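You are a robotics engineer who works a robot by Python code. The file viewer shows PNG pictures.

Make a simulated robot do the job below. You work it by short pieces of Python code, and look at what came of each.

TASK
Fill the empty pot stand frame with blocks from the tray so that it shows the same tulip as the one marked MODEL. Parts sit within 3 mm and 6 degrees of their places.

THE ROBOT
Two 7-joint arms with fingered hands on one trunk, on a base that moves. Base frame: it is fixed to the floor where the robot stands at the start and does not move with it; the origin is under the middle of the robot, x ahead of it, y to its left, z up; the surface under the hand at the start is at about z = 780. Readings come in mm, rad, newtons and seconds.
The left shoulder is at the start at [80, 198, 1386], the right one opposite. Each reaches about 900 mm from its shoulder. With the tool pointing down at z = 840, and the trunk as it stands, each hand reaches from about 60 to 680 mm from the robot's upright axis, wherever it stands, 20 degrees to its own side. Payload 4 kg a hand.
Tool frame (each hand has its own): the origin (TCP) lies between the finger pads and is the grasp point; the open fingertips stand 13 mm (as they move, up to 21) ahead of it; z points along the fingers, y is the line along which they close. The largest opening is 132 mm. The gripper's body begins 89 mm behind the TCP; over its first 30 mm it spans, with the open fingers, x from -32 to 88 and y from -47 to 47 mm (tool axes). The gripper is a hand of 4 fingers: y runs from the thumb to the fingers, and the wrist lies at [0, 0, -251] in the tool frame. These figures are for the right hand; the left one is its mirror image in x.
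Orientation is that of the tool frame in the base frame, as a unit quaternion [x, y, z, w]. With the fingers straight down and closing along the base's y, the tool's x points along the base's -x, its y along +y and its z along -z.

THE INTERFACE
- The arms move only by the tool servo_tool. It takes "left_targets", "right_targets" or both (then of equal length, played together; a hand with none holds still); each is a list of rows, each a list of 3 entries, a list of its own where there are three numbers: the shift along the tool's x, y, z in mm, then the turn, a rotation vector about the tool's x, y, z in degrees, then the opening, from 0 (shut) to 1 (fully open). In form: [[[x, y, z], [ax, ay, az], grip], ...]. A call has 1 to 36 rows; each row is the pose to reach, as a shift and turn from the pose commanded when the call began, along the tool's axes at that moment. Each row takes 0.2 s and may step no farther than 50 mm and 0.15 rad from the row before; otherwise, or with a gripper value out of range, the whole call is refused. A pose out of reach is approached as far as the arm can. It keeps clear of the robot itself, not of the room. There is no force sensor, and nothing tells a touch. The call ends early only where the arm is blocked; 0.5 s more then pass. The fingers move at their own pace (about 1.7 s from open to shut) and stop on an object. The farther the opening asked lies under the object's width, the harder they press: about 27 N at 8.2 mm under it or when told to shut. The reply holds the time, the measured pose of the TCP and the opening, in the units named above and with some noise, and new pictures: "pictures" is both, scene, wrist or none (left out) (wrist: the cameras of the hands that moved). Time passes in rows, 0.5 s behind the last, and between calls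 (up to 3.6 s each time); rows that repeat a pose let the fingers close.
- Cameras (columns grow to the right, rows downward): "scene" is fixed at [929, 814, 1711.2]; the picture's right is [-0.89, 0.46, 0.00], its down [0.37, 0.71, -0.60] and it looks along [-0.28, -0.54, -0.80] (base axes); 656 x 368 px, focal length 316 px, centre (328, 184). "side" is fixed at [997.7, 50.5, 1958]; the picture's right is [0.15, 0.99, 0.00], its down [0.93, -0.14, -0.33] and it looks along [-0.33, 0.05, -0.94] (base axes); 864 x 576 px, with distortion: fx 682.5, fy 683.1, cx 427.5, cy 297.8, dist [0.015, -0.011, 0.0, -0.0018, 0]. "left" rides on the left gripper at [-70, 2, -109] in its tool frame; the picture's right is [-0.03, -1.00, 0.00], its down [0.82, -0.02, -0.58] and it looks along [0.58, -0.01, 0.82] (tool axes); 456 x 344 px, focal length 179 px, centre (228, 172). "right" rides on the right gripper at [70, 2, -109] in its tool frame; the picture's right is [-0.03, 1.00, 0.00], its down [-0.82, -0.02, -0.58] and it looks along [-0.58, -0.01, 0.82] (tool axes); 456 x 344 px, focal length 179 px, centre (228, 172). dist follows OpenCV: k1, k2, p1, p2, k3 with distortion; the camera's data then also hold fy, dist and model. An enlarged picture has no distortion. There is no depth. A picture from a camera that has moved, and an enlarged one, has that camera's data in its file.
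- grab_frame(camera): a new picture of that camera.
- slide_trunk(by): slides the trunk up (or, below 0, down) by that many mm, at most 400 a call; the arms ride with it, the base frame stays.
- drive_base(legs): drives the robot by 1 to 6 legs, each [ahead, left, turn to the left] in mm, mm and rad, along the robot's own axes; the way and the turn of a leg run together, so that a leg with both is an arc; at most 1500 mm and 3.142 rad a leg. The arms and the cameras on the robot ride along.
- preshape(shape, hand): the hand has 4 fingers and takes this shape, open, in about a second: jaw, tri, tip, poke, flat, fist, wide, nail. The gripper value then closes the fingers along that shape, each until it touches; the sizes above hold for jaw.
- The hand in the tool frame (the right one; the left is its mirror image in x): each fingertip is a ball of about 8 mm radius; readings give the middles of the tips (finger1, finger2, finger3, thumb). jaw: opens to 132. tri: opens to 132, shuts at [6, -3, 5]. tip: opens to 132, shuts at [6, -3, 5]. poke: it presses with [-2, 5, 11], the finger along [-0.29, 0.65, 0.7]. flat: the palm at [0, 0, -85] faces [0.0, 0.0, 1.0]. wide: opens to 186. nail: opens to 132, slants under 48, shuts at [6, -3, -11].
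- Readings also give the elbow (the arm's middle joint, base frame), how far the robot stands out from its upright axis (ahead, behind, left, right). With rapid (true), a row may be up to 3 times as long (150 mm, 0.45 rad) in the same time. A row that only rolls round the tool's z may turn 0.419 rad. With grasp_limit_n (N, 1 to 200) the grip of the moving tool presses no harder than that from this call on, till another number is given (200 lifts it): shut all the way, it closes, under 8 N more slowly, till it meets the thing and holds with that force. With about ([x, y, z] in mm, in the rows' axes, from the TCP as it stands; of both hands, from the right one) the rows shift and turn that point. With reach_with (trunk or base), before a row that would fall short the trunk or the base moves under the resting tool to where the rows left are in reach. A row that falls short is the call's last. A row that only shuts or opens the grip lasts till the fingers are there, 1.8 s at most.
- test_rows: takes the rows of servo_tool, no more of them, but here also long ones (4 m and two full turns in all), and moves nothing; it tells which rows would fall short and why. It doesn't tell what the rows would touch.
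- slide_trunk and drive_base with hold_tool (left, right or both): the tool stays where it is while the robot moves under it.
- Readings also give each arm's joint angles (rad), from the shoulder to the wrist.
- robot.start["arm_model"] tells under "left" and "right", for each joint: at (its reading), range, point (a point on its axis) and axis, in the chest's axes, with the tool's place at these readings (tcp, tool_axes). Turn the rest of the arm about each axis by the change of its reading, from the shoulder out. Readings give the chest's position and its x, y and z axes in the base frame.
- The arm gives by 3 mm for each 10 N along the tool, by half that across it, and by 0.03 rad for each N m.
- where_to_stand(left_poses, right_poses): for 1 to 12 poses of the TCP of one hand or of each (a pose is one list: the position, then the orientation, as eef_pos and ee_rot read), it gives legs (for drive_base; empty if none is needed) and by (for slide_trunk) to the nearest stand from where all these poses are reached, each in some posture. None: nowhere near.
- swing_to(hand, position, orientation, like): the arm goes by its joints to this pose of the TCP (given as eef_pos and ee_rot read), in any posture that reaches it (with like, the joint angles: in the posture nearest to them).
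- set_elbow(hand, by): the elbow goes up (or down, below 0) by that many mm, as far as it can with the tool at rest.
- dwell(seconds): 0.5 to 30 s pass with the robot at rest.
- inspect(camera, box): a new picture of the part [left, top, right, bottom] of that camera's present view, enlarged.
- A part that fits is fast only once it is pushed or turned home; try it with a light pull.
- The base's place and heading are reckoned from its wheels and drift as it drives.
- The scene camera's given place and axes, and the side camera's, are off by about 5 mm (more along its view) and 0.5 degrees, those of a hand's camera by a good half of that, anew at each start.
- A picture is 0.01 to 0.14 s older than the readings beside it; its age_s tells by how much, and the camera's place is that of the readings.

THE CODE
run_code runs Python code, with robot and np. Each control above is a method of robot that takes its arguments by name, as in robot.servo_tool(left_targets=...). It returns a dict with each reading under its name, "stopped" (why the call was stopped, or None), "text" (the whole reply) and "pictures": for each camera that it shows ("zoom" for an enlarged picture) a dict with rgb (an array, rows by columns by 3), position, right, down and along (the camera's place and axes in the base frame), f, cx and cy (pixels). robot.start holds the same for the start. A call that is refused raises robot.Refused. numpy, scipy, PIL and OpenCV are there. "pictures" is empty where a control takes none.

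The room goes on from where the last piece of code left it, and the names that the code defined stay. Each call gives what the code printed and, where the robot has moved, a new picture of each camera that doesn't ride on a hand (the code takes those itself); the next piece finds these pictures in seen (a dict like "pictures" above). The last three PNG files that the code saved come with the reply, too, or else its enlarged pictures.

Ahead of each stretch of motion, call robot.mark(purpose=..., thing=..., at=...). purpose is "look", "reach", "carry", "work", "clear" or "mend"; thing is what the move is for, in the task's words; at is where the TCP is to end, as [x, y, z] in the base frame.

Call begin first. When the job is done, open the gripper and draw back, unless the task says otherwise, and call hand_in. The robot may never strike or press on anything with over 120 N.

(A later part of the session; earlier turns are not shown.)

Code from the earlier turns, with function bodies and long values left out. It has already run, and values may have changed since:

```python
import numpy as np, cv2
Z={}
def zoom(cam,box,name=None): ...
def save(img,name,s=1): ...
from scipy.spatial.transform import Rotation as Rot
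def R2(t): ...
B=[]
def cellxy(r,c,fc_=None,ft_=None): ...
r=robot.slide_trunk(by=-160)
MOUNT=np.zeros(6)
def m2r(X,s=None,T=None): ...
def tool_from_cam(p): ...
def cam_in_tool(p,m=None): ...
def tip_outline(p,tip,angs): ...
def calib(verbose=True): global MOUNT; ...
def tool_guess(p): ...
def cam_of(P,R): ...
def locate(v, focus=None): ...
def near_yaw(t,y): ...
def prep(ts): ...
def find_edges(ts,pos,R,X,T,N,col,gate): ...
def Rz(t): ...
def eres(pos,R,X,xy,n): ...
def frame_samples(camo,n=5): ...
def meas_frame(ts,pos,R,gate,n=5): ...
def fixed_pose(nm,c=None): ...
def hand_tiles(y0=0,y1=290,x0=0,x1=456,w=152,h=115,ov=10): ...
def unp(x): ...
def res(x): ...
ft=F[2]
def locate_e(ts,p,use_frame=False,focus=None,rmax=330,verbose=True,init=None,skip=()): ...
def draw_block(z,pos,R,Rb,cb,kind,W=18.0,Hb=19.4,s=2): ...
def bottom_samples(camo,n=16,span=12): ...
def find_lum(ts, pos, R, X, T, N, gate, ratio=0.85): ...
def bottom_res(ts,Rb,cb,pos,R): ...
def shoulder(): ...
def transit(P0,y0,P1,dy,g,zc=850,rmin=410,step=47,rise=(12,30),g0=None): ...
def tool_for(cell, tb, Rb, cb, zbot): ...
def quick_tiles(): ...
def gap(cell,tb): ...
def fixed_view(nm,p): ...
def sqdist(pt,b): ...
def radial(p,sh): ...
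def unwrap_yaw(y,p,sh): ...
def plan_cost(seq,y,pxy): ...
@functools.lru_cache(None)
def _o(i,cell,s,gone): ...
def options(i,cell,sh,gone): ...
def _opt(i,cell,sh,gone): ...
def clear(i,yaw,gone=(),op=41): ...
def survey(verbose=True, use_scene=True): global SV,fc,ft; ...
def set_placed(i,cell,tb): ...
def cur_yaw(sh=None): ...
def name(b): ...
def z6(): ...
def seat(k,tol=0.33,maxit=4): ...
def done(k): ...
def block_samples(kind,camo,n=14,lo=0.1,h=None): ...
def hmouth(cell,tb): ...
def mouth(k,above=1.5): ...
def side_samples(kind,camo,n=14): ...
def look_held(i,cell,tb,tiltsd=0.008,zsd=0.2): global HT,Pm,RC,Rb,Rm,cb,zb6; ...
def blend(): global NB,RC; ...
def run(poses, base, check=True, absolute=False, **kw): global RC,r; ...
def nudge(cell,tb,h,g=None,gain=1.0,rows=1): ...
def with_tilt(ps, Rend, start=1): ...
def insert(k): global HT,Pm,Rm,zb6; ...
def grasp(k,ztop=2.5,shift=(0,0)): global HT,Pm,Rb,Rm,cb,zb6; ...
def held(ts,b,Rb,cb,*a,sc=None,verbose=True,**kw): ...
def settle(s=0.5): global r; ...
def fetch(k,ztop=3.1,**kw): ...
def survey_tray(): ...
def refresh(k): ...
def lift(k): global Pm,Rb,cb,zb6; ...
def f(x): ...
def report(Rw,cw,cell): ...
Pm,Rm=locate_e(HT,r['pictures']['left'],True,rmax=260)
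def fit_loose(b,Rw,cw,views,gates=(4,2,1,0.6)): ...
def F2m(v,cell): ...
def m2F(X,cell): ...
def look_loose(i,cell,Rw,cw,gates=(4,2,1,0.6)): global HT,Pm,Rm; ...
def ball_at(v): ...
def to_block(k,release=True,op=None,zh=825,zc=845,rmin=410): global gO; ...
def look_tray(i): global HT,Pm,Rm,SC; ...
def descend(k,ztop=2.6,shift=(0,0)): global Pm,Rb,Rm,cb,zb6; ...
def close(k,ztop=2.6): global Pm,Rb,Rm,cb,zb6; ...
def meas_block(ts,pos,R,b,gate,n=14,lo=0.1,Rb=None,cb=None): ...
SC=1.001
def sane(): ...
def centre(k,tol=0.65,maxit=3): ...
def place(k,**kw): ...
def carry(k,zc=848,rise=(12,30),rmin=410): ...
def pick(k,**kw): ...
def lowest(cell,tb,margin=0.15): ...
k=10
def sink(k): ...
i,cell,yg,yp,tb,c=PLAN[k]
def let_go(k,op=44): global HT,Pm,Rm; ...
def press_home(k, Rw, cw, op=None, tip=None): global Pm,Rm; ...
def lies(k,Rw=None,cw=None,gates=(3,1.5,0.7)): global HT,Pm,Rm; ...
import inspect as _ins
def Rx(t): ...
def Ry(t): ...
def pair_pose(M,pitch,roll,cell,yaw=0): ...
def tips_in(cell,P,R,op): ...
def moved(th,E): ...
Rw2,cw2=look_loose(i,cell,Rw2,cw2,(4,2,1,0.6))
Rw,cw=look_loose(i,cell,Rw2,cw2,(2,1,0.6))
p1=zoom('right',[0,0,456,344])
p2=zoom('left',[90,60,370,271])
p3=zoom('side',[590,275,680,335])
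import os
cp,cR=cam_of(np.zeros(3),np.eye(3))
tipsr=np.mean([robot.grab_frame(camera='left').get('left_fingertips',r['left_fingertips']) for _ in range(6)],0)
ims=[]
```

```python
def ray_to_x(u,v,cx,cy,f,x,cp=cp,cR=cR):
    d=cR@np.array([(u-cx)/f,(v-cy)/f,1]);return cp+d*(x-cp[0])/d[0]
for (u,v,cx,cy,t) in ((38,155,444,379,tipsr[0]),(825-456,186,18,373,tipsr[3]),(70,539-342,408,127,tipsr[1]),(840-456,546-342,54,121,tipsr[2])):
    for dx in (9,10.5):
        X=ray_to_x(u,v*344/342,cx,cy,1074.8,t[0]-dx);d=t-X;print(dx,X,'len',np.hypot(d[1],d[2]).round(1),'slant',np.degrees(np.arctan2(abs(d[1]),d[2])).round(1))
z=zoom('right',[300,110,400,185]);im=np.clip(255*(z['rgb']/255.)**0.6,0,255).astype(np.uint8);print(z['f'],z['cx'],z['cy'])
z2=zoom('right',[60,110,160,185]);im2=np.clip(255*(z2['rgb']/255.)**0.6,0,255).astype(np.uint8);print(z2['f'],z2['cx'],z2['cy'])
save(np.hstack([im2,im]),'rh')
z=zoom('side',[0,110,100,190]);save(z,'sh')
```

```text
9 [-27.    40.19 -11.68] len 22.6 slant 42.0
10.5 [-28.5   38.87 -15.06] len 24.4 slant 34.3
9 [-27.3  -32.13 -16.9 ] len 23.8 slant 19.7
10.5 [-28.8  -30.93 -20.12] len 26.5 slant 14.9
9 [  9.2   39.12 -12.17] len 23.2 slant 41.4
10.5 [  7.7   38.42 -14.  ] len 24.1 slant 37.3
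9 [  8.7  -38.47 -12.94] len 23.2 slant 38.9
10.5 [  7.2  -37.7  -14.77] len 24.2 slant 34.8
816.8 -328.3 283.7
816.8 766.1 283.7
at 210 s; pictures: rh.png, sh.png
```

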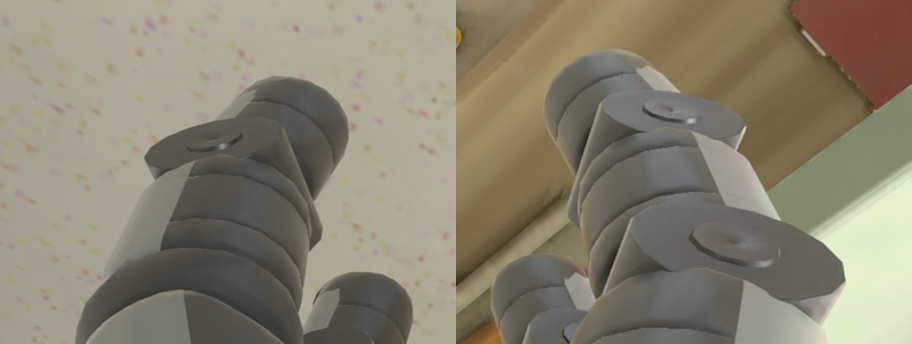

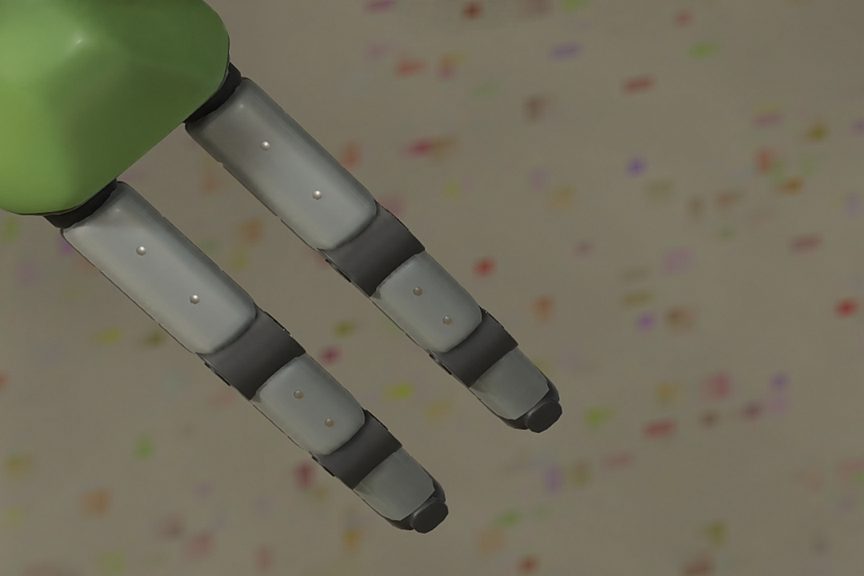

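```python
way=[((0,0.2,15.5),22,9,38),((0,1.2,13.0),21,4,42),((0,1.4,10.2),20.5,1.5,42),((0,1.4,9.6),20.5,1.5,42)]
ps=[]
for M,p_,ro,op in way:
    P,R=pair_pose(M,p_,ro,cell);ps.append((P,R,op/132));print(np.round(tips_in(cell,P,R,op),1).tolist())
robot.mark(purpose='mend',thing='red block wedged in its cell',at=[float(a) for a in m2r(ps[-1][0])])
run(ps,(Pm,Rm),check=False)
Rw,cw=look_loose(i,cell,Rw,cw,(3,1.5,0.7));print(tips_in(cell,Pm,Rm,42));print(np.degrees(Rot.from_matrix(Rm@ps[-1][1].T).as_rotvec()),r['left_fingertips'])
```

```text
[[-0.0, -26.5, 11.3], [-0.0, 26.9, 19.7], [33.7, -28.6, 24.7], [33.7, 24.7, 33.2]]
[[0.0, -27.7, 11.0], [0.0, 30.1, 15.0], [34.0, -28.6, 24.0], [34.0, 29.2, 28.0]]
[[0.0, -27.6, 9.4], [-0.0, 30.4, 11.0], [34.1, -27.9, 22.2], [34.1, 30.1, 23.7]]
[[0.0, -27.6, 8.8], [-0.0, 30.4, 10.4], [34.1, -27.9, 21.6], [34.1, 30.1, 23.1]]
t 210.7 rows 4 stopped None w 41.1 q [1.747, 0.319, 0.401, 1.196, 2.674, 1.944, 0.393] chest z 1248.2
locate: off readings [-0.65 -1.73 -0.56] [-0.23 -0.06  0.1 ] {7: 42, 10: 28, 14: 54, 15: 56, 19: 31, 20: 8, 21: 31, 26: 36, 39: 32, 42: 39, 43: 46, 'frame': 33} mad 0.1
[83, 49, 85] mad 0.08069655738305898
turn in frame axes [-17.59  -0.15   0.21]
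top [18.1  20.69  9.05]
top [ 18.1  -13.63  19.93]
top [-17.9   20.66   8.94]
top [-17.9  -13.66  19.82]
bottom [ 18.17  14.65 -10.01]
bottom [ 18.16 -19.67   0.87]
bottom [-17.83  14.62 -10.12]
bottom [-17.84 -19.7    0.76]
tips [array([  0.23, -27.65,   8.68]), array([ 34.28, -28.1 ,  21.84]), array([33.86, 29.85, 24.39]), array([-0.09, 29.81, 10.94])]
[[ -0.09 -27.79   9.83]
 [ -0.01  30.19  11.62]
 [ 34.04 -28.22  22.49]
 [ 34.11  29.75  24.27]]
[ 0.2   0.22 -0.07] [[-18.3, 28.9, 6.0], [18.2, 28.9, 5.5], [18.0, -29.1, 4.6], [-18.5, -28.6, 5.4]]
at 211 s; pictures: scene, side, fit.png, sv.png, cv.png
```

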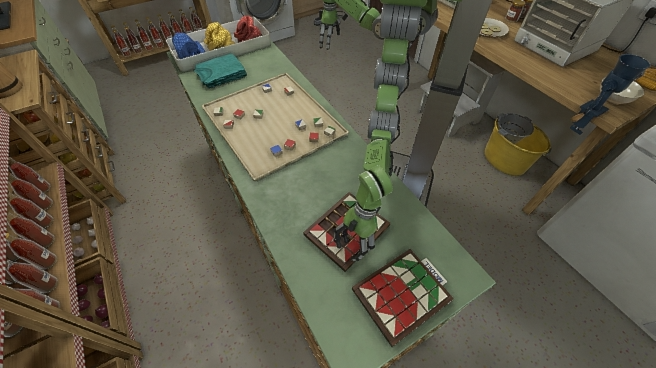

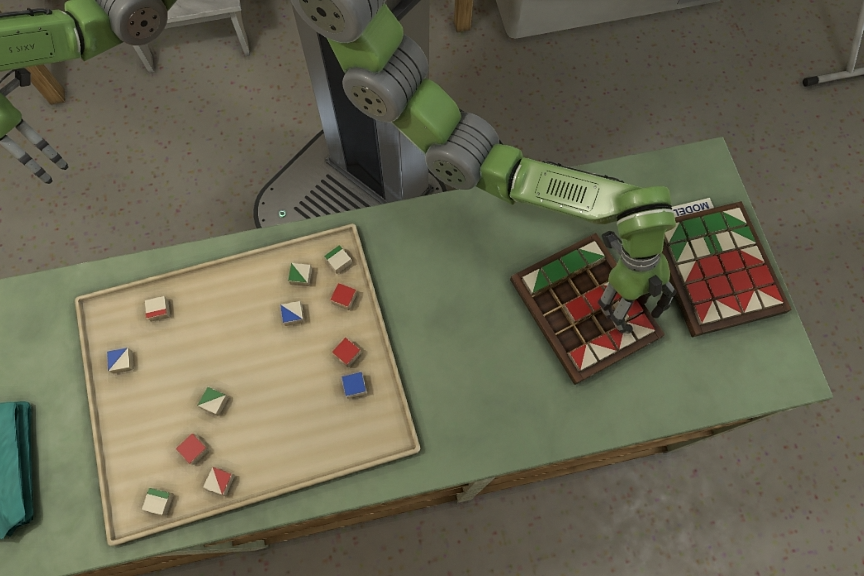

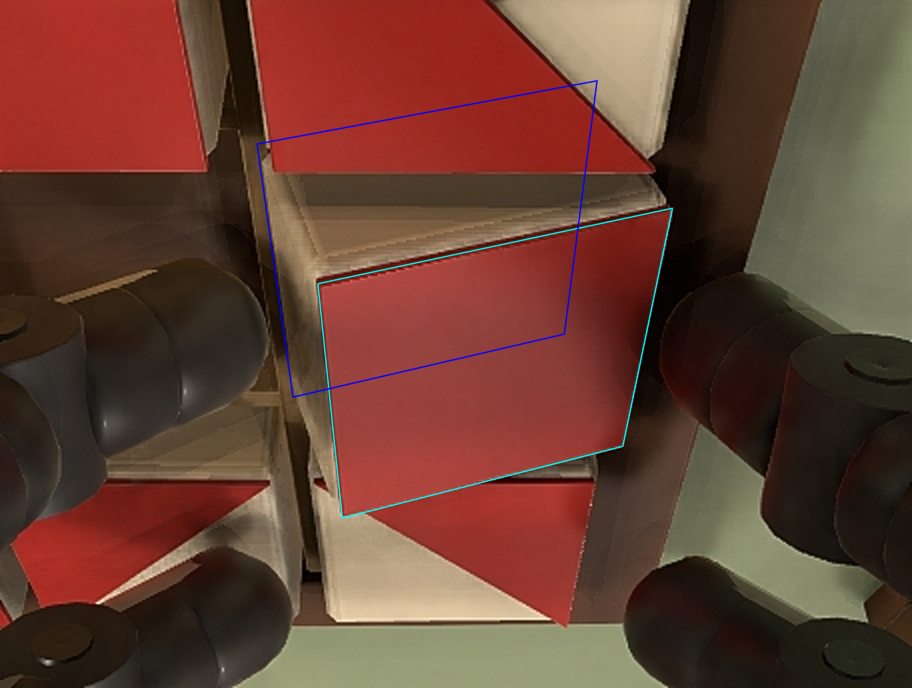

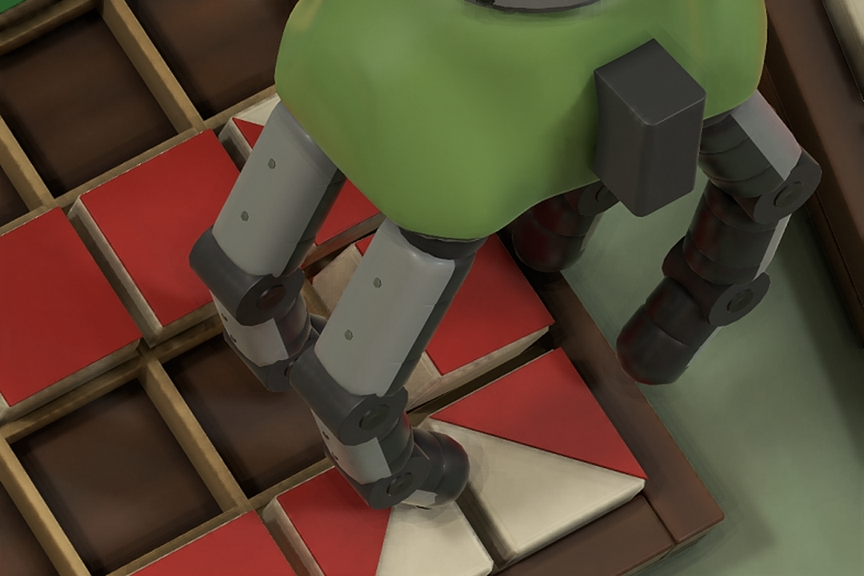

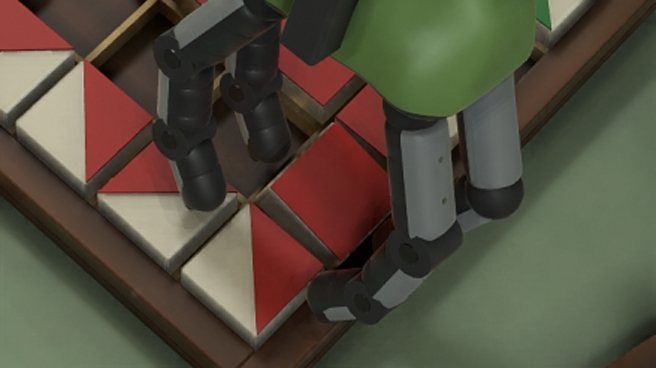

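```python
base=(Pm-[0,0,0.9],Rm);P0_,R0_=base[0]+Rz(ft)@[0,0.25,0],Rm.copy()
E0=np.array([0,-19.7,0.8]);gP=34.3/132
def moved(th,E,dz=0.9):
    Q=Rz(ft)@Rx(np.radians(17.5-th))@Rz(-ft);return F2m((0,*E),cell)+Q@(P0_+[0,0,dz]-F2m(E0,cell)),Q@R0_
ps=[(base[0],Rm,gP)]
for th,E,g in ((11,(-19.4,1.8),gP),(6,(-18.3,2.2),gP),(5.5,(-17.2,1.9),gP),(5.5,(-17.2,1.9),gP),(5.5,(-17.4,2.6),41/132),(5.5,(-17.4,2.6),41/132)):
    P,R=moved(th,E);ps.append((P,R,g));print(th,np.round(tips_in(cell,P,R,36.5),1).tolist())
robot.mark(purpose='mend',thing='red block wedged in its cell',at=[float(a) for a in m2r(ps[-1][0])])
run(ps,base,check=False)
survey(False)
ok,Rw2,cw2=lies(k)
Rw3,cw3=look_loose(i,cell,Rw,cw,(3,1.5,0.7))
```

```text
11 [[-0.1, -25.5, 10.3], [-0.0, 26.5, 17.8], [34.0, -27.4, 22.8], [34.1, 24.6, 30.4]]
6 [[-0.1, -25.1, 10.1], [-0.0, 26.0, 22.2], [34.0, -28.1, 22.4], [34.1, 23.0, 34.5]]
5.5 [[-0.1, -24.1, 9.8], [-0.0, 26.9, 22.2], [34.0, -27.1, 22.1], [34.1, 23.9, 34.5]]
5.5 [[-0.1, -24.1, 9.8], [-0.0, 26.9, 22.2], [34.0, -27.1, 22.1], [34.1, 23.9, 34.5]]
5.5 [[-0.1, -24.3, 10.5], [-0.0, 26.7, 22.9], [34.0, -27.3, 22.8], [34.1, 23.7, 35.2]]
5.5 [[-0.1, -24.3, 10.5], [-0.0, 26.7, 22.9], [34.0, -27.3, 22.8], [34.1, 23.7, 35.2]]
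t 212.9 rows 7 stopped None w 40.8 q [1.656, 0.23, 0.429, 1.299, 2.519, 1.857, 0.449] chest z 1248.2
frame moved [-0.31  1.42] 0.25 n 78
  placed 1 (0, 1) off [-0.25 -1.34] yaw -0.43 height -2.67 tilt [-0.28 -0.52] [56, 0]
  placed 3 (0, 2) off [-0.15  0.1 ] yaw 0.16 height -0.11 tilt [-0.45 -0.68] [56, 27]
  placed 7 (4, 0) off [-0.33  0.  ] yaw -0.0 height -0.17 tilt [-1.12  1.15] [42, 42]
  placed 8 (0, 3) off [ 0.39 -0.29] yaw 0.06 height -0.08 tilt [-0.43 -0.91] [37, 42]
  placed 10 (4, 2) off [0.18 0.26] yaw -0.04 height -0.32 tilt [-1.66  0.56] [25, 22]
  placed 11 (0, 0) off [-0.53  0.24] yaw -0.36 height -0.33 tilt [-0.05  0.23] [42, 6]
  placed 14 (2, 1) off [-0.14 -2.23] yaw -0.35 height -2.93 tilt [ 0.57 -0.34] [56, 0]
  placed 15 (2, 2) off [ 0.36 -0.03] yaw -0.01 height -0.21 tilt [ 0.17 -0.43] [28, 19]
  placed 19 (4, 3) off [ 0.44 -0.25] yaw 0.04 height -0.1 tilt [-0.35  0.99] [42, 36]
  placed 20 (4, 1) off [-0.05 -0.5 ] yaw -0.1 height -0.08 tilt [-0.73  0.98] [42, 39]
  placed 21 (2, 3) off [ 0.51 -1.8 ] yaw 0.04 height 0.0 tilt [0. 0.] [0, 0]
locate: off readings [-0.45 -2.4  -0.32] [-0.17 -0.27  0.02] {7: 42, 10: 21, 14: 24, 15: 56, 19: 33, 20: 8, 21: 14, 26: 40, 27: 54, 30: 18, 38: 15, 42: 56, 43: 50, 'frame': 27} mad 0.086
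[60] mad 0.025228427916583796
   lies at [-5.38  0.23  9.73] lean [ 3.38 14.24]
locate: off readings [-0.45 -2.4  -0.32] [-0.17 -0.26  0.02] {7: 42, 10: 22, 14: 24, 15: 56, 19: 33, 20: 9, 21: 14, 26: 40, 27: 55, 30: 18, 38: 15, 42: 56, 43: 49, 'frame': 27} mad 0.08
[82, 53, 46] mad 0.042481332948134574
turn in frame axes [-17.69   0.05   0.37]
top [17.91 20.69  8.86]
top [ 17.86 -13.6   19.8 ]
top [-18.09  20.74   8.84]
top [-18.14 -13.56  19.78]
bottom [ 17.91  14.62 -10.19]
bottom [ 17.86 -19.68   0.75]
bottom [-18.09  14.66 -10.21]
bottom [-18.14 -19.64   0.73]
tips [array([  0.08, -28.04,  10.09]), array([ 33.84, -31.77,  21.43]), array([33.81, 24.44, 35.74]), array([-0.09, 27.39, 22.52])]
at 213 s; pictures: scene, side, fit.png, sv.png, cv.png
```

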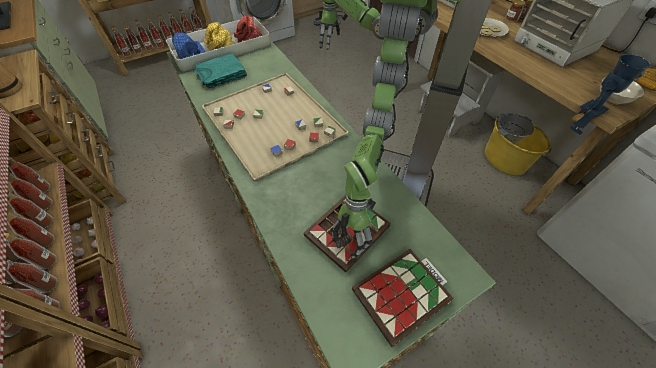

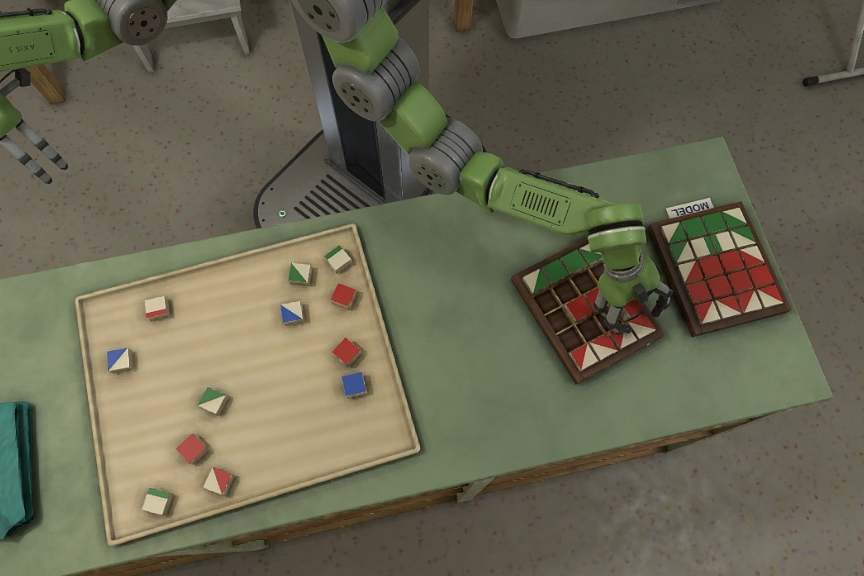

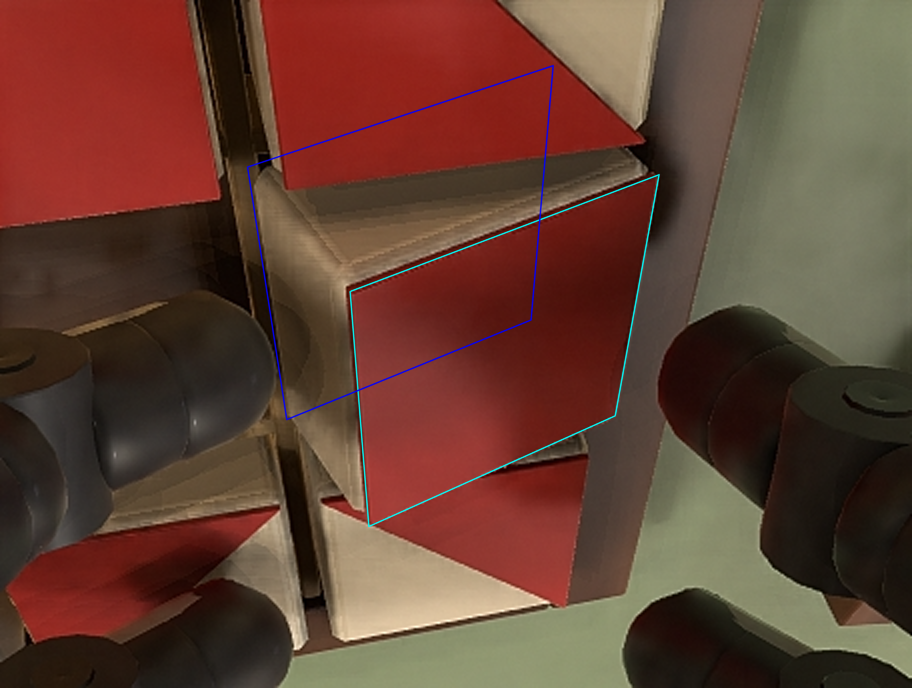

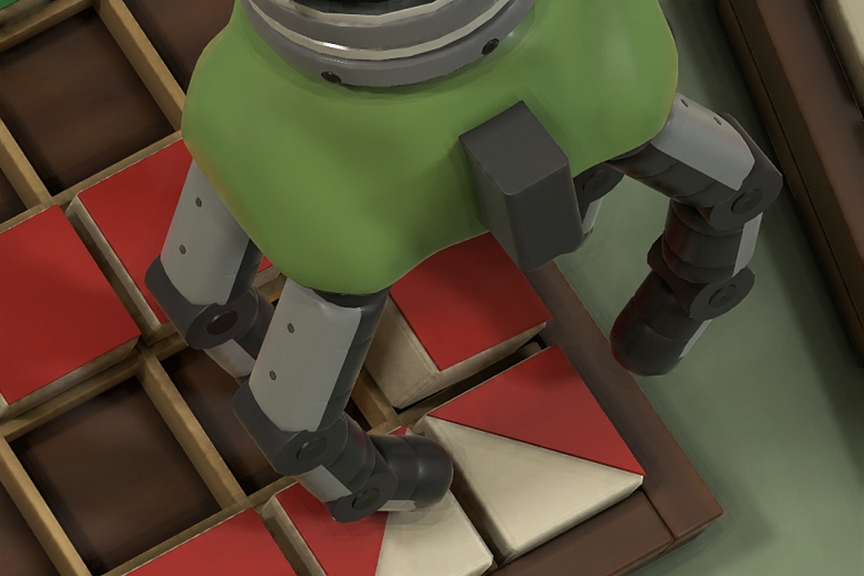

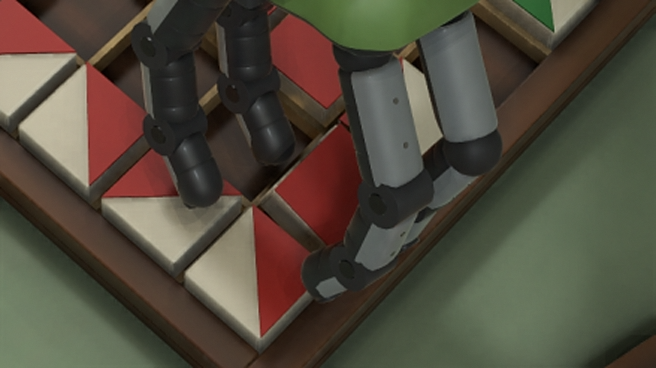

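```python
for j,o in ((1,(-0.01,0.25)),(14,(0.09,-0.1)),(21,(0.2,0.34))):
    B[j]['c']=cellxy(*B[j]['cell'])+R2(ft)@np.array(o);B[j]['t']+=np.radians(0.39 if j!=21 else 0.2)
src=_ins.getsource(survey).replace("    for i,b in enumerate(B):\n        if b['where']!='frame': continue\n        x=np.r_[b['c']","    for b in B:\n        if b['where']=='frame': b['c']=fc+R2(ft-ft0)@(b['c']-fc0);b['t']+=ft-ft0\n    for i,b in enumerate(B):\n        if b['where']!='frame': continue\n        x=np.r_[b['c']")
assert 'fc+R2(ft-ft0)' in src;exec(src)
Rw,cw=Rw3,cw3;Rw,cw=look_loose(i,cell,Rw,cw,(1.5,0.7))
way=[((0,0.0,15.0),20.5,9,41),((0,0.8,12.0),20.5,4,41),((0,0.9,10.3),20.5,1.5,41),((0,0.9,10.2),20.5,1.5,41)]
ps=[]
for M,p_,ro,op in way:
    P,R=pair_pose(M,p_,ro,cell);ps.append((P,R,op/132));print(np.round(tips_in(cell,P,R,op),1).tolist())
robot.mark(purpose='mend',thing='red block wedged in its cell',at=[float(a) for a in m2r(ps[-1][0])])
run(ps,(Pm,Rm),check=False)
Rw,cw=look_loose(i,cell,Rw,cw,(3,1.5,0.7));print(tips_in(cell,Pm,Rm,41));print(np.degrees(Rot.from_matrix(Rm@ps[-1][1].T).as_rotvec()),r['left_fingertips'])
```

```text
locate: off readings [-0.42 -2.43 -0.32] [-0.17 -0.24  0.04] {7: 42, 10: 22, 14: 49, 15: 56, 19: 33, 20: 8, 21: 42, 26: 40, 27: 56, 30: 18, 38: 15, 42: 56, 43: 52, 'frame': 27} mad 0.079
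[82, 53, 46] mad 0.05134859499546397
turn in frame axes [-17.7    0.03   0.38]
top [17.91 20.67  8.86]
top [ 17.87 -13.62  19.81]
top [-18.09  20.71   8.84]
top [-18.13 -13.59  19.78]
bottom [ 17.92  14.59 -10.19]
bottom [ 17.88 -19.7    0.75]
bottom [-18.08  14.63 -10.22]
bottom [-18.12 -19.67   0.73]
tips [array([  0.09, -28.09,  10.09]), array([ 33.87, -31.81,  21.41]), array([33.83, 24.4 , 35.74]), array([-0.09, 27.34, 22.53])]
[[-0.0, -28.1, 10.5], [-0.0, 28.1, 19.5], [34.1, -30.1, 23.1], [34.1, 26.2, 32.0]]
[[0.0, -27.6, 10.0], [0.0, 29.2, 14.0], [34.1, -28.5, 22.7], [34.1, 28.3, 26.7]]
[[0.0, -27.6, 9.6], [0.0, 29.4, 11.0], [34.1, -27.9, 22.3], [34.1, 29.1, 23.8]]
[[0.0, -27.6, 9.5], [0.0, 29.4, 10.9], [34.1, -27.9, 22.2], [34.1, 29.1, 23.7]]
t 214.1 rows 4 stopped None w 40.8 q [1.751, 0.325, 0.4, 1.19, 2.681, 1.937, 0.401] chest z 1248.2
locate: off readings [-1.   -2.97 -0.  ] [ 0.14 -0.01  0.05] {7: 42, 10: 27, 14: 54, 15: 56, 19: 32, 20: 8, 21: 42, 26: 37, 27: 18, 39: 25, 42: 36, 43: 48, 'frame': 29} mad 0.074
[83, 50, 82] mad 0.06952219750628019
turn in frame axes [-17.72  -0.22   0.42]
top [17.97 20.69  8.99]
top [ 17.93 -13.61  19.94]
top [-18.03  20.67   8.81]
top [-18.07 -13.62  19.76]
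bottom [ 18.07  14.6  -10.06]
bottom [ 18.03 -19.69   0.89]
bottom [-17.93  14.59 -10.24]
bottom [-17.97 -19.71   0.71]
tips [array([  0.66, -27.24,   9.82]), array([ 34.44, -28.18,  21.69]), array([33.72, 29.77, 24.22]), array([-0.18, 29.56, 10.67])]
[[  0.1  -27.53   9.6 ]
 [ -0.11  29.44  11.34]
 [ 34.19 -27.8   22.35]
 [ 33.98  29.18  24.09]]
[0.23 0.07 0.21] [[-17.6, 28.2, 4.8], [18.2, 28.9, 5.5], [18.0, -29.1, 4.6], [-18.5, -28.6, 5.4]]
at 214 s; pictures: scene, side, fit.png, sv.png, cv.png
```

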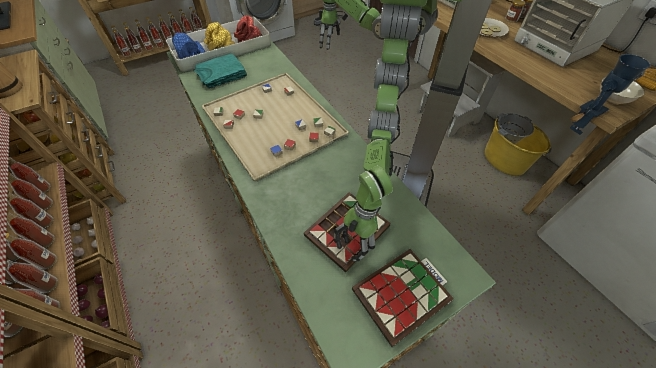

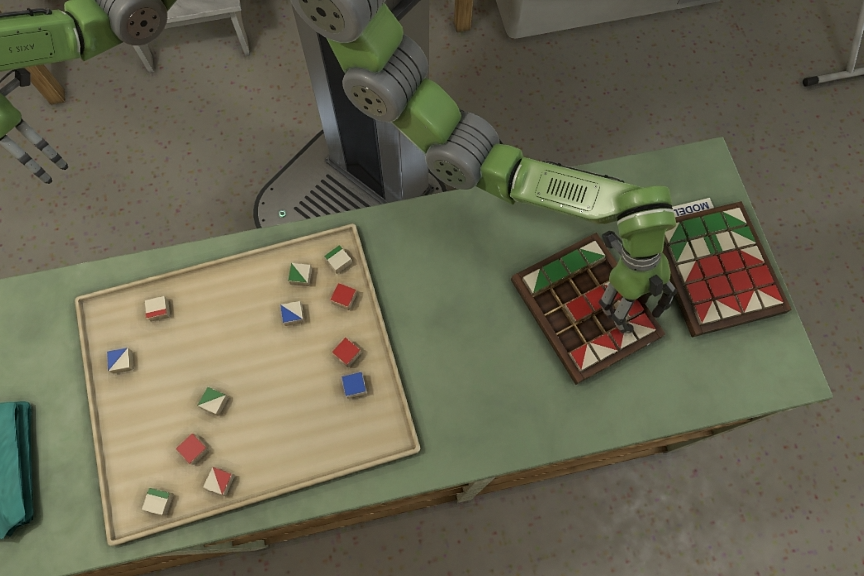

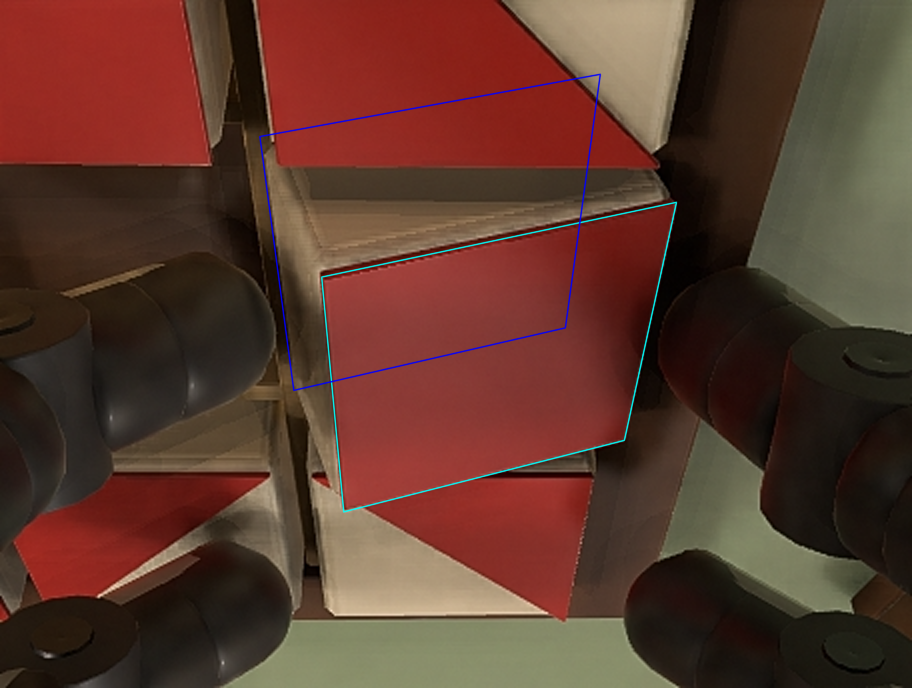

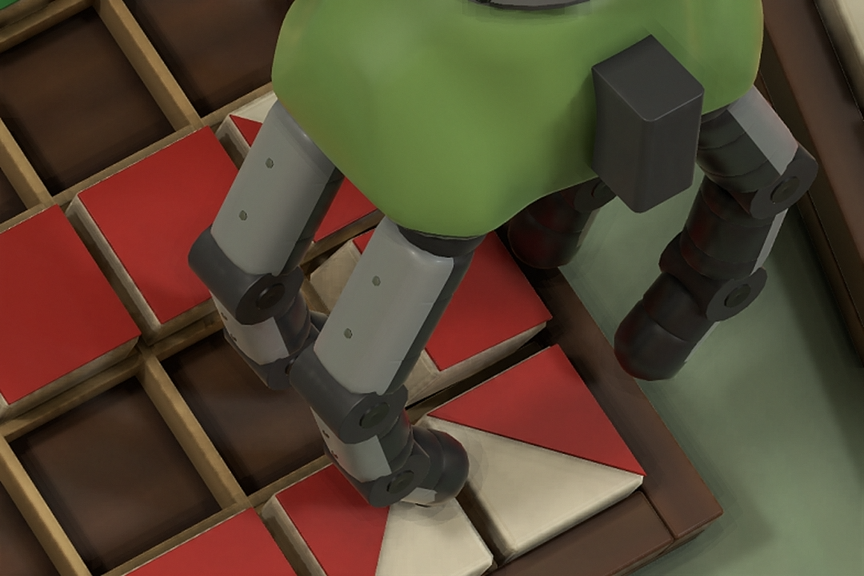

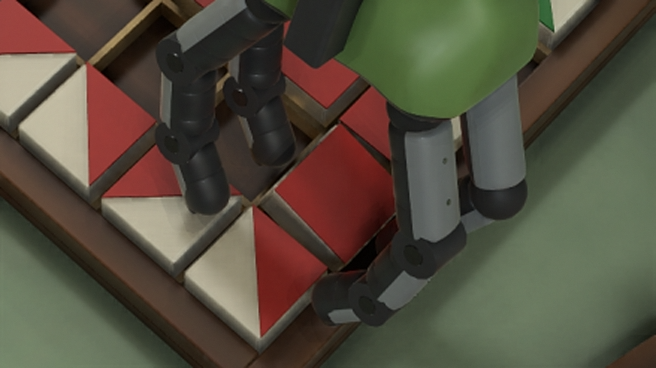

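```python
Pb,Rb0=Pm.copy(),Rm.copy();gP=31/132;Rw0,cw0=Rw.copy(),cw.copy()
L0=np.array([0,14.6,-10.15])
def movedL(th,L):
    Q=Rz(ft)@Rx(np.radians(17.7-th))@Rz(-ft);return F2m((0,*L),cell)+Q@(Pb+Rz(ft)@[0,0.4,0]-F2m(L0,cell)),Q@Rb0
def spread(): t=np.array(r['left_fingertips']);print('tips',t.tolist());return t[0,1]-t[3,1]-16
P1,R1=movedL(17.7,(14.0,-7.5));P2,R2_=movedL(17.7,(14.0,-3.5))
robot.mark(purpose='mend',thing='red block wedged in its cell',at=[float(a) for a in m2r(P2)])
run([(Pb,Rb0,gP),(P1,R1,gP),(P2,R2_,gP)],(Pb,Rb0),check=False);pa=zoom('left',[150,90,310,211]);s1=spread();print('spread',s1)
stage=1
if s1>33:
    ps=[(*movedL(th,L),gP) for th,L in ((15,(14.3,-3.0)),(11.5,(14.8,-2.6)),(8,(15.4,-2.2)),(5.5,(16.0,-1.6)))]
    run(ps,(P2,R2_),check=False);pb=zoom('left',[150,90,310,211]);s2=spread();print('spread',s2);stage=2
    save(np.hstack([pa['rgb'],pb['rgb']]),'t')
    if s2>33:
        b_=ps[-1][:2];ps=[(*movedL(5.5,L),g) for L,g in (((17.8,-1.6),gP),((18.7,-1.9),gP),((18.7,-1.9),gP),((18.7,-1.9),41/132))]
        run(ps,b_,check=False);stage=3
else: save(pa,'t')
print('stage',stage);survey(False)
HT=hand_tiles(0,250);Pm,Rm=locate_e(HT,r['pictures']['left'],True,rmax=260);save(zoom('left',[150,90,310,211]),'now',1.6)
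```

```text
t 215.8 rows 3 stopped None w 29.5 q [1.751, 0.323, 0.414, 1.197, 2.667, 1.963, 0.394] chest z 1248.8
tips [[-17.9, 19.5, 3.5], [18.6, 16.5, 3.3], [19.0, -17.1, 3.5], [-18.6, -19.9, 3.6]]
spread 23.4
stage 1
frame moved [-0.48  0.63] 0.22 n 90
  placed 1 (0, 1) off [-0.04  0.1 ] yaw -0.09 height -0.19 tilt [-0.46 -0.94] [56, 1]
  placed 14 (2, 1) off [0.1  0.19] yaw 0.09 height -0.16 tilt [ 0.08 -0.35] [56, 21]
  placed 19 (4, 3) off [ 0.48 -0.55] yaw 0.08 height 0.05 tilt [-0.98  0.17] [31, 32]
  placed 21 (2, 3) off [0.2  0.34] yaw 0.24 height 0.22 tilt [1.21 0.82] [13, 9]
locate: off readings [ 0.34 -2.02 -0.43] [-0.11 -0.2  -0.01] {7: 42, 10: 18, 14: 56, 15: 56, 19: 23, 20: 10, 21: 42, 26: 40, 27: 18, 28: 5, 39: 38, 42: 44, 43: 49, 'frame': 33} mad 0.078
at 216 s; pictures: scene, side, t.png, now.png
```

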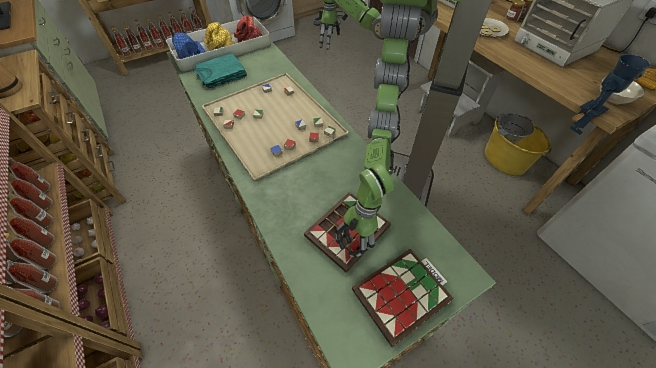

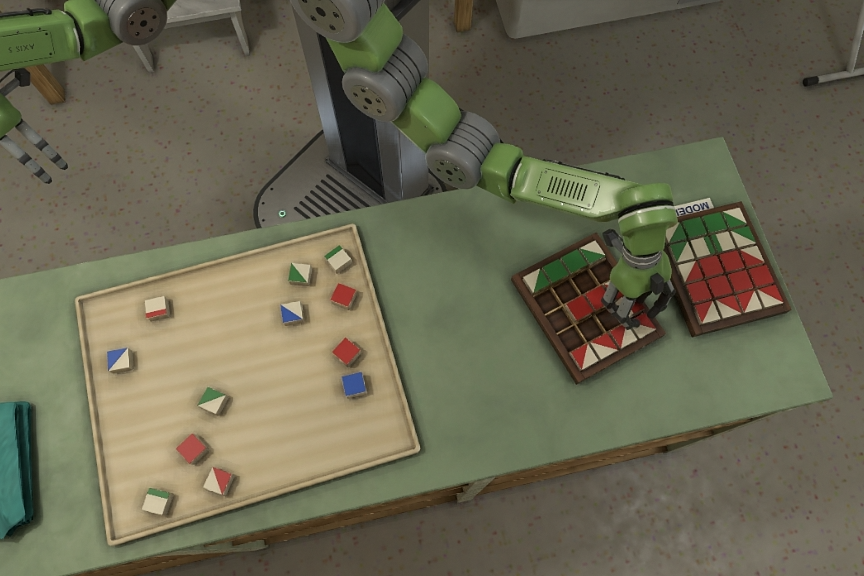

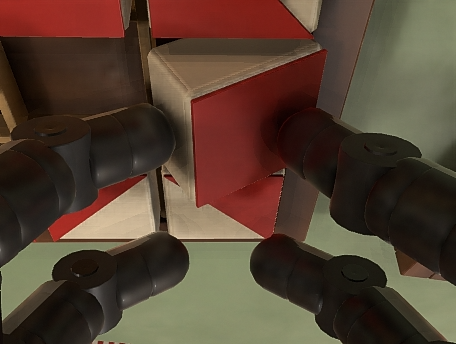

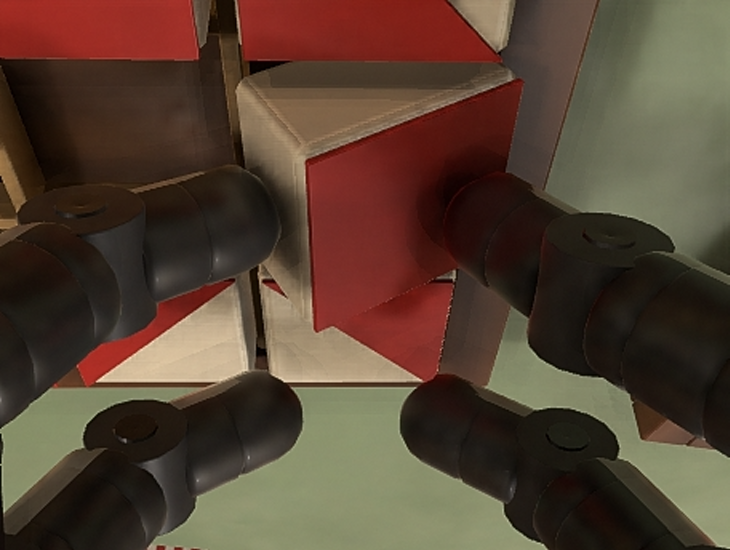

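```python
def guess(th,L):
    Q=Rz(ft)@Rx(np.radians(17.7-th))@Rz(-ft);return Q@Rw0,F2m((0,*L),cell)+Q@(Rz(ft)@(m2F0-L0))
m2F0=np.array([0,3.53+0.6*np.sin(np.radians(17.7)),14.38+0.6*np.cos(np.radians(17.7))])
Rw,cw=look_loose(i,cell,*guess(31,(11,-10.1)),(5,3,1.5,0.7));print(r['text'])
```

```text
locate: off readings [ 0.34 -2.02 -0.43] [-0.11 -0.21 -0.01] {7: 42, 10: 18, 14: 56, 15: 56, 19: 24, 20: 10, 21: 42, 26: 40, 27: 18, 28: 5, 39: 38, 42: 44, 43: 49, 'frame': 33} mad 0.08
[64, 36, 41] mad 0.047035992977105825
turn in frame axes [-30.1   -1.35   1.1 ]
top [17.18 22.58  8.8 ]
top [17.2  -8.56 26.86]
top [-18.81  22.07   7.96]
top [-18.79  -9.08  26.01]
bottom [17.73 12.56 -8.49]
bottom [ 17.75 -18.59   9.56]
bottom [-18.26  12.04  -9.34]
bottom [-18.24 -19.1    8.71]
tips [array([  0.26, -20.52,  18.55]), array([ 34.33, -17.85,  31.72]), array([34.75, 15.74, 32.57]), array([-0.39, 18.88, 19.26])]
time: 215.8
left_eef_pos: [679.8, 469.8, 827.1]
left_ee_rot: [0.97, 0.165, 0.175, -0.045]
left_width: 29.5
left_shape: tip
left_fingertips: [[-17.9, 19.5, 3.5], [18.6, 16.5, 3.3], [19.0, -17.1, 3.5], [-18.6, -19.9, 3.6]]
left_joint angles: [1.751, 0.323, 0.414, 1.197, 2.667, 1.963, 0.394]
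left_elbow: [411.6, 196.1, 989.7]
right_eef_pos: [217.7, -566.4, 873.9]
right_ee_rot: [0.409, 0.912, 0.001, 0.0]
right_width: 132.1
right_shape: jaw
right_fingertips: [[16.5, 74.1, 5.5], [-18.7, 73.9, 4.4], [-17.9, -73.4, 5.0], [17.6, -74.0, 5.0]]
right_joint angles: [0.166, -0.192, 1.154, 1.091, 1.873, 2.833, 0.136]
right_elbow: [65.2, -324.0, 1016.6]
left joints allow a turn about the tool's z of: [3.316, -2.618]
trunk travel left (down, up): [-657.0, 183.0]
robot x, y, heading: [94.2, -27.9, -0.843]
stands out: [540.0, 275.0, 805.0, 347.0]
chest position: [94.3, -25.9, 1248.8]
chest axes: [[0.6643, -0.7475, -0.0011], [0.7475, 0.6643, -0.0009], [0.0014, -0.0003, 1.0]]
at 216 s; pictures: fit.png, sv.png, cv.png
```

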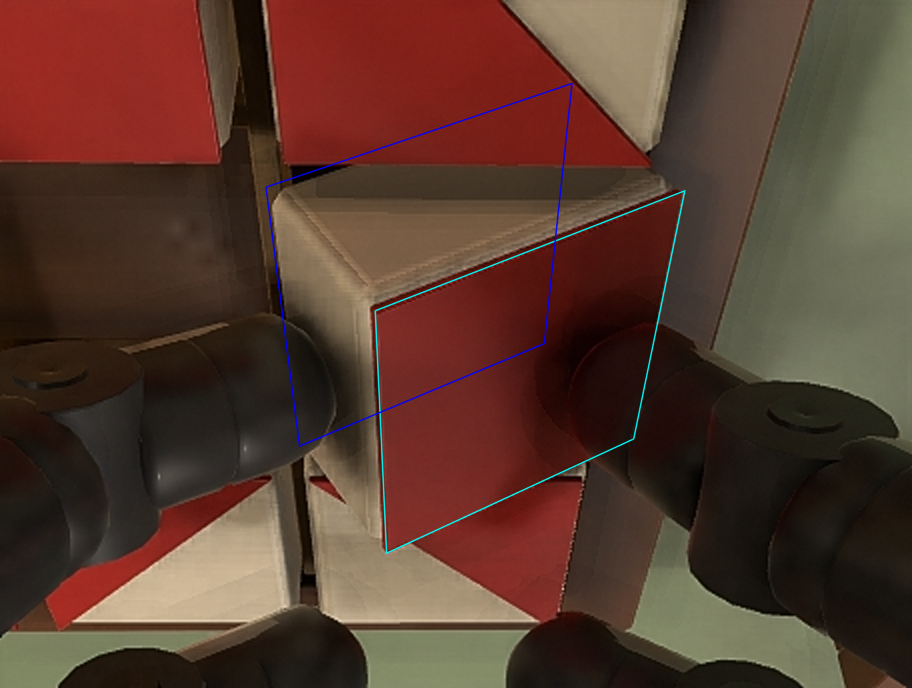

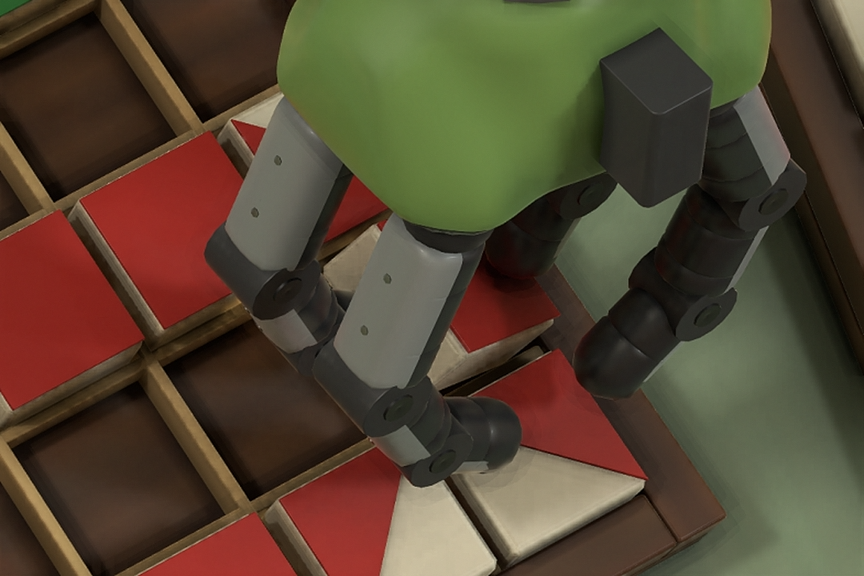

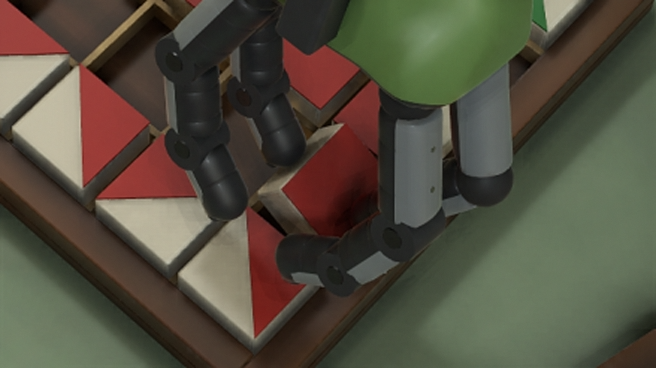

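```python
d=lambda b_,z_:Pm+Rz(ft)@np.array([0.3*b_/-14,b_,z_])
ps=[(d(-2,0),Rm,gP),(d(-6,-0.2),Rm,gP),(d(-11,-0.3),Rm,gP),(d(-14.5,-0.3),Rm,gP)]
robot.mark(purpose='mend',thing='red block wedged in its cell',at=[float(a) for a in m2r(ps[-1][0])])
run(ps,(Pm,Rm),check=False);print(r['left_fingertips']);survey(False)
Rw,cw=look_loose(i,cell,*guess(32,(-2.5,-10.1)),(5,3,1.5,0.7))
```

```text
t 217.1 rows 4 stopped None w 31.7 q [1.724, 0.293, 0.426, 1.227, 2.651, 1.976, 0.412] chest z 1248.2
[[-17.9, 23.3, 5.6], [17.9, 23.9, 4.9], [18.1, -23.3, 4.8], [-17.7, -23.5, 4.7]]
frame moved [0.   0.01] -0.0 n 81
  placed 1 (0, 1) off [-0.04  0.1 ] yaw -0.09 height -2.87 tilt [-0.34 -0.47] [56, 0]
  placed 21 (2, 3) off [0.2  0.34] yaw 0.24 height 0.73 tilt [-1.88  2.87] [4, 2]
locate: off readings [-0.34 -2.95 -1.19] [-0.18 -0.08  0.12] {7: 30, 10: 33, 14: 56, 15: 56, 19: 28, 20: 11, 21: 42, 26: 31, 27: 17, 38: 10, 42: 55, 43: 52, 'frame': 31} mad 0.081
[69, 36, 51] mad 0.06871680823587856
turn in frame axes [-26.19   0.09   0.67]
top [18.16 12.76  7.56]
top [ 18.16 -19.54  23.45]
top [-17.84  12.75   7.52]
top [-17.84 -19.56  23.41]
bottom [ 18.19   3.94 -10.39]
bottom [ 18.19 -28.37   5.5 ]
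bottom [-17.81   3.92 -10.43]
bottom [-17.81 -28.38   5.46]
tips [array([  1.31, -37.29,  15.96]), array([ 34.56, -38.26,  29.22]), array([34.7 ,  8.92, 30.73]), array([ 1.17,  9.47, 18.21])]
at 217 s; pictures: scene, side, fit.png, sv.png, cv.png
```

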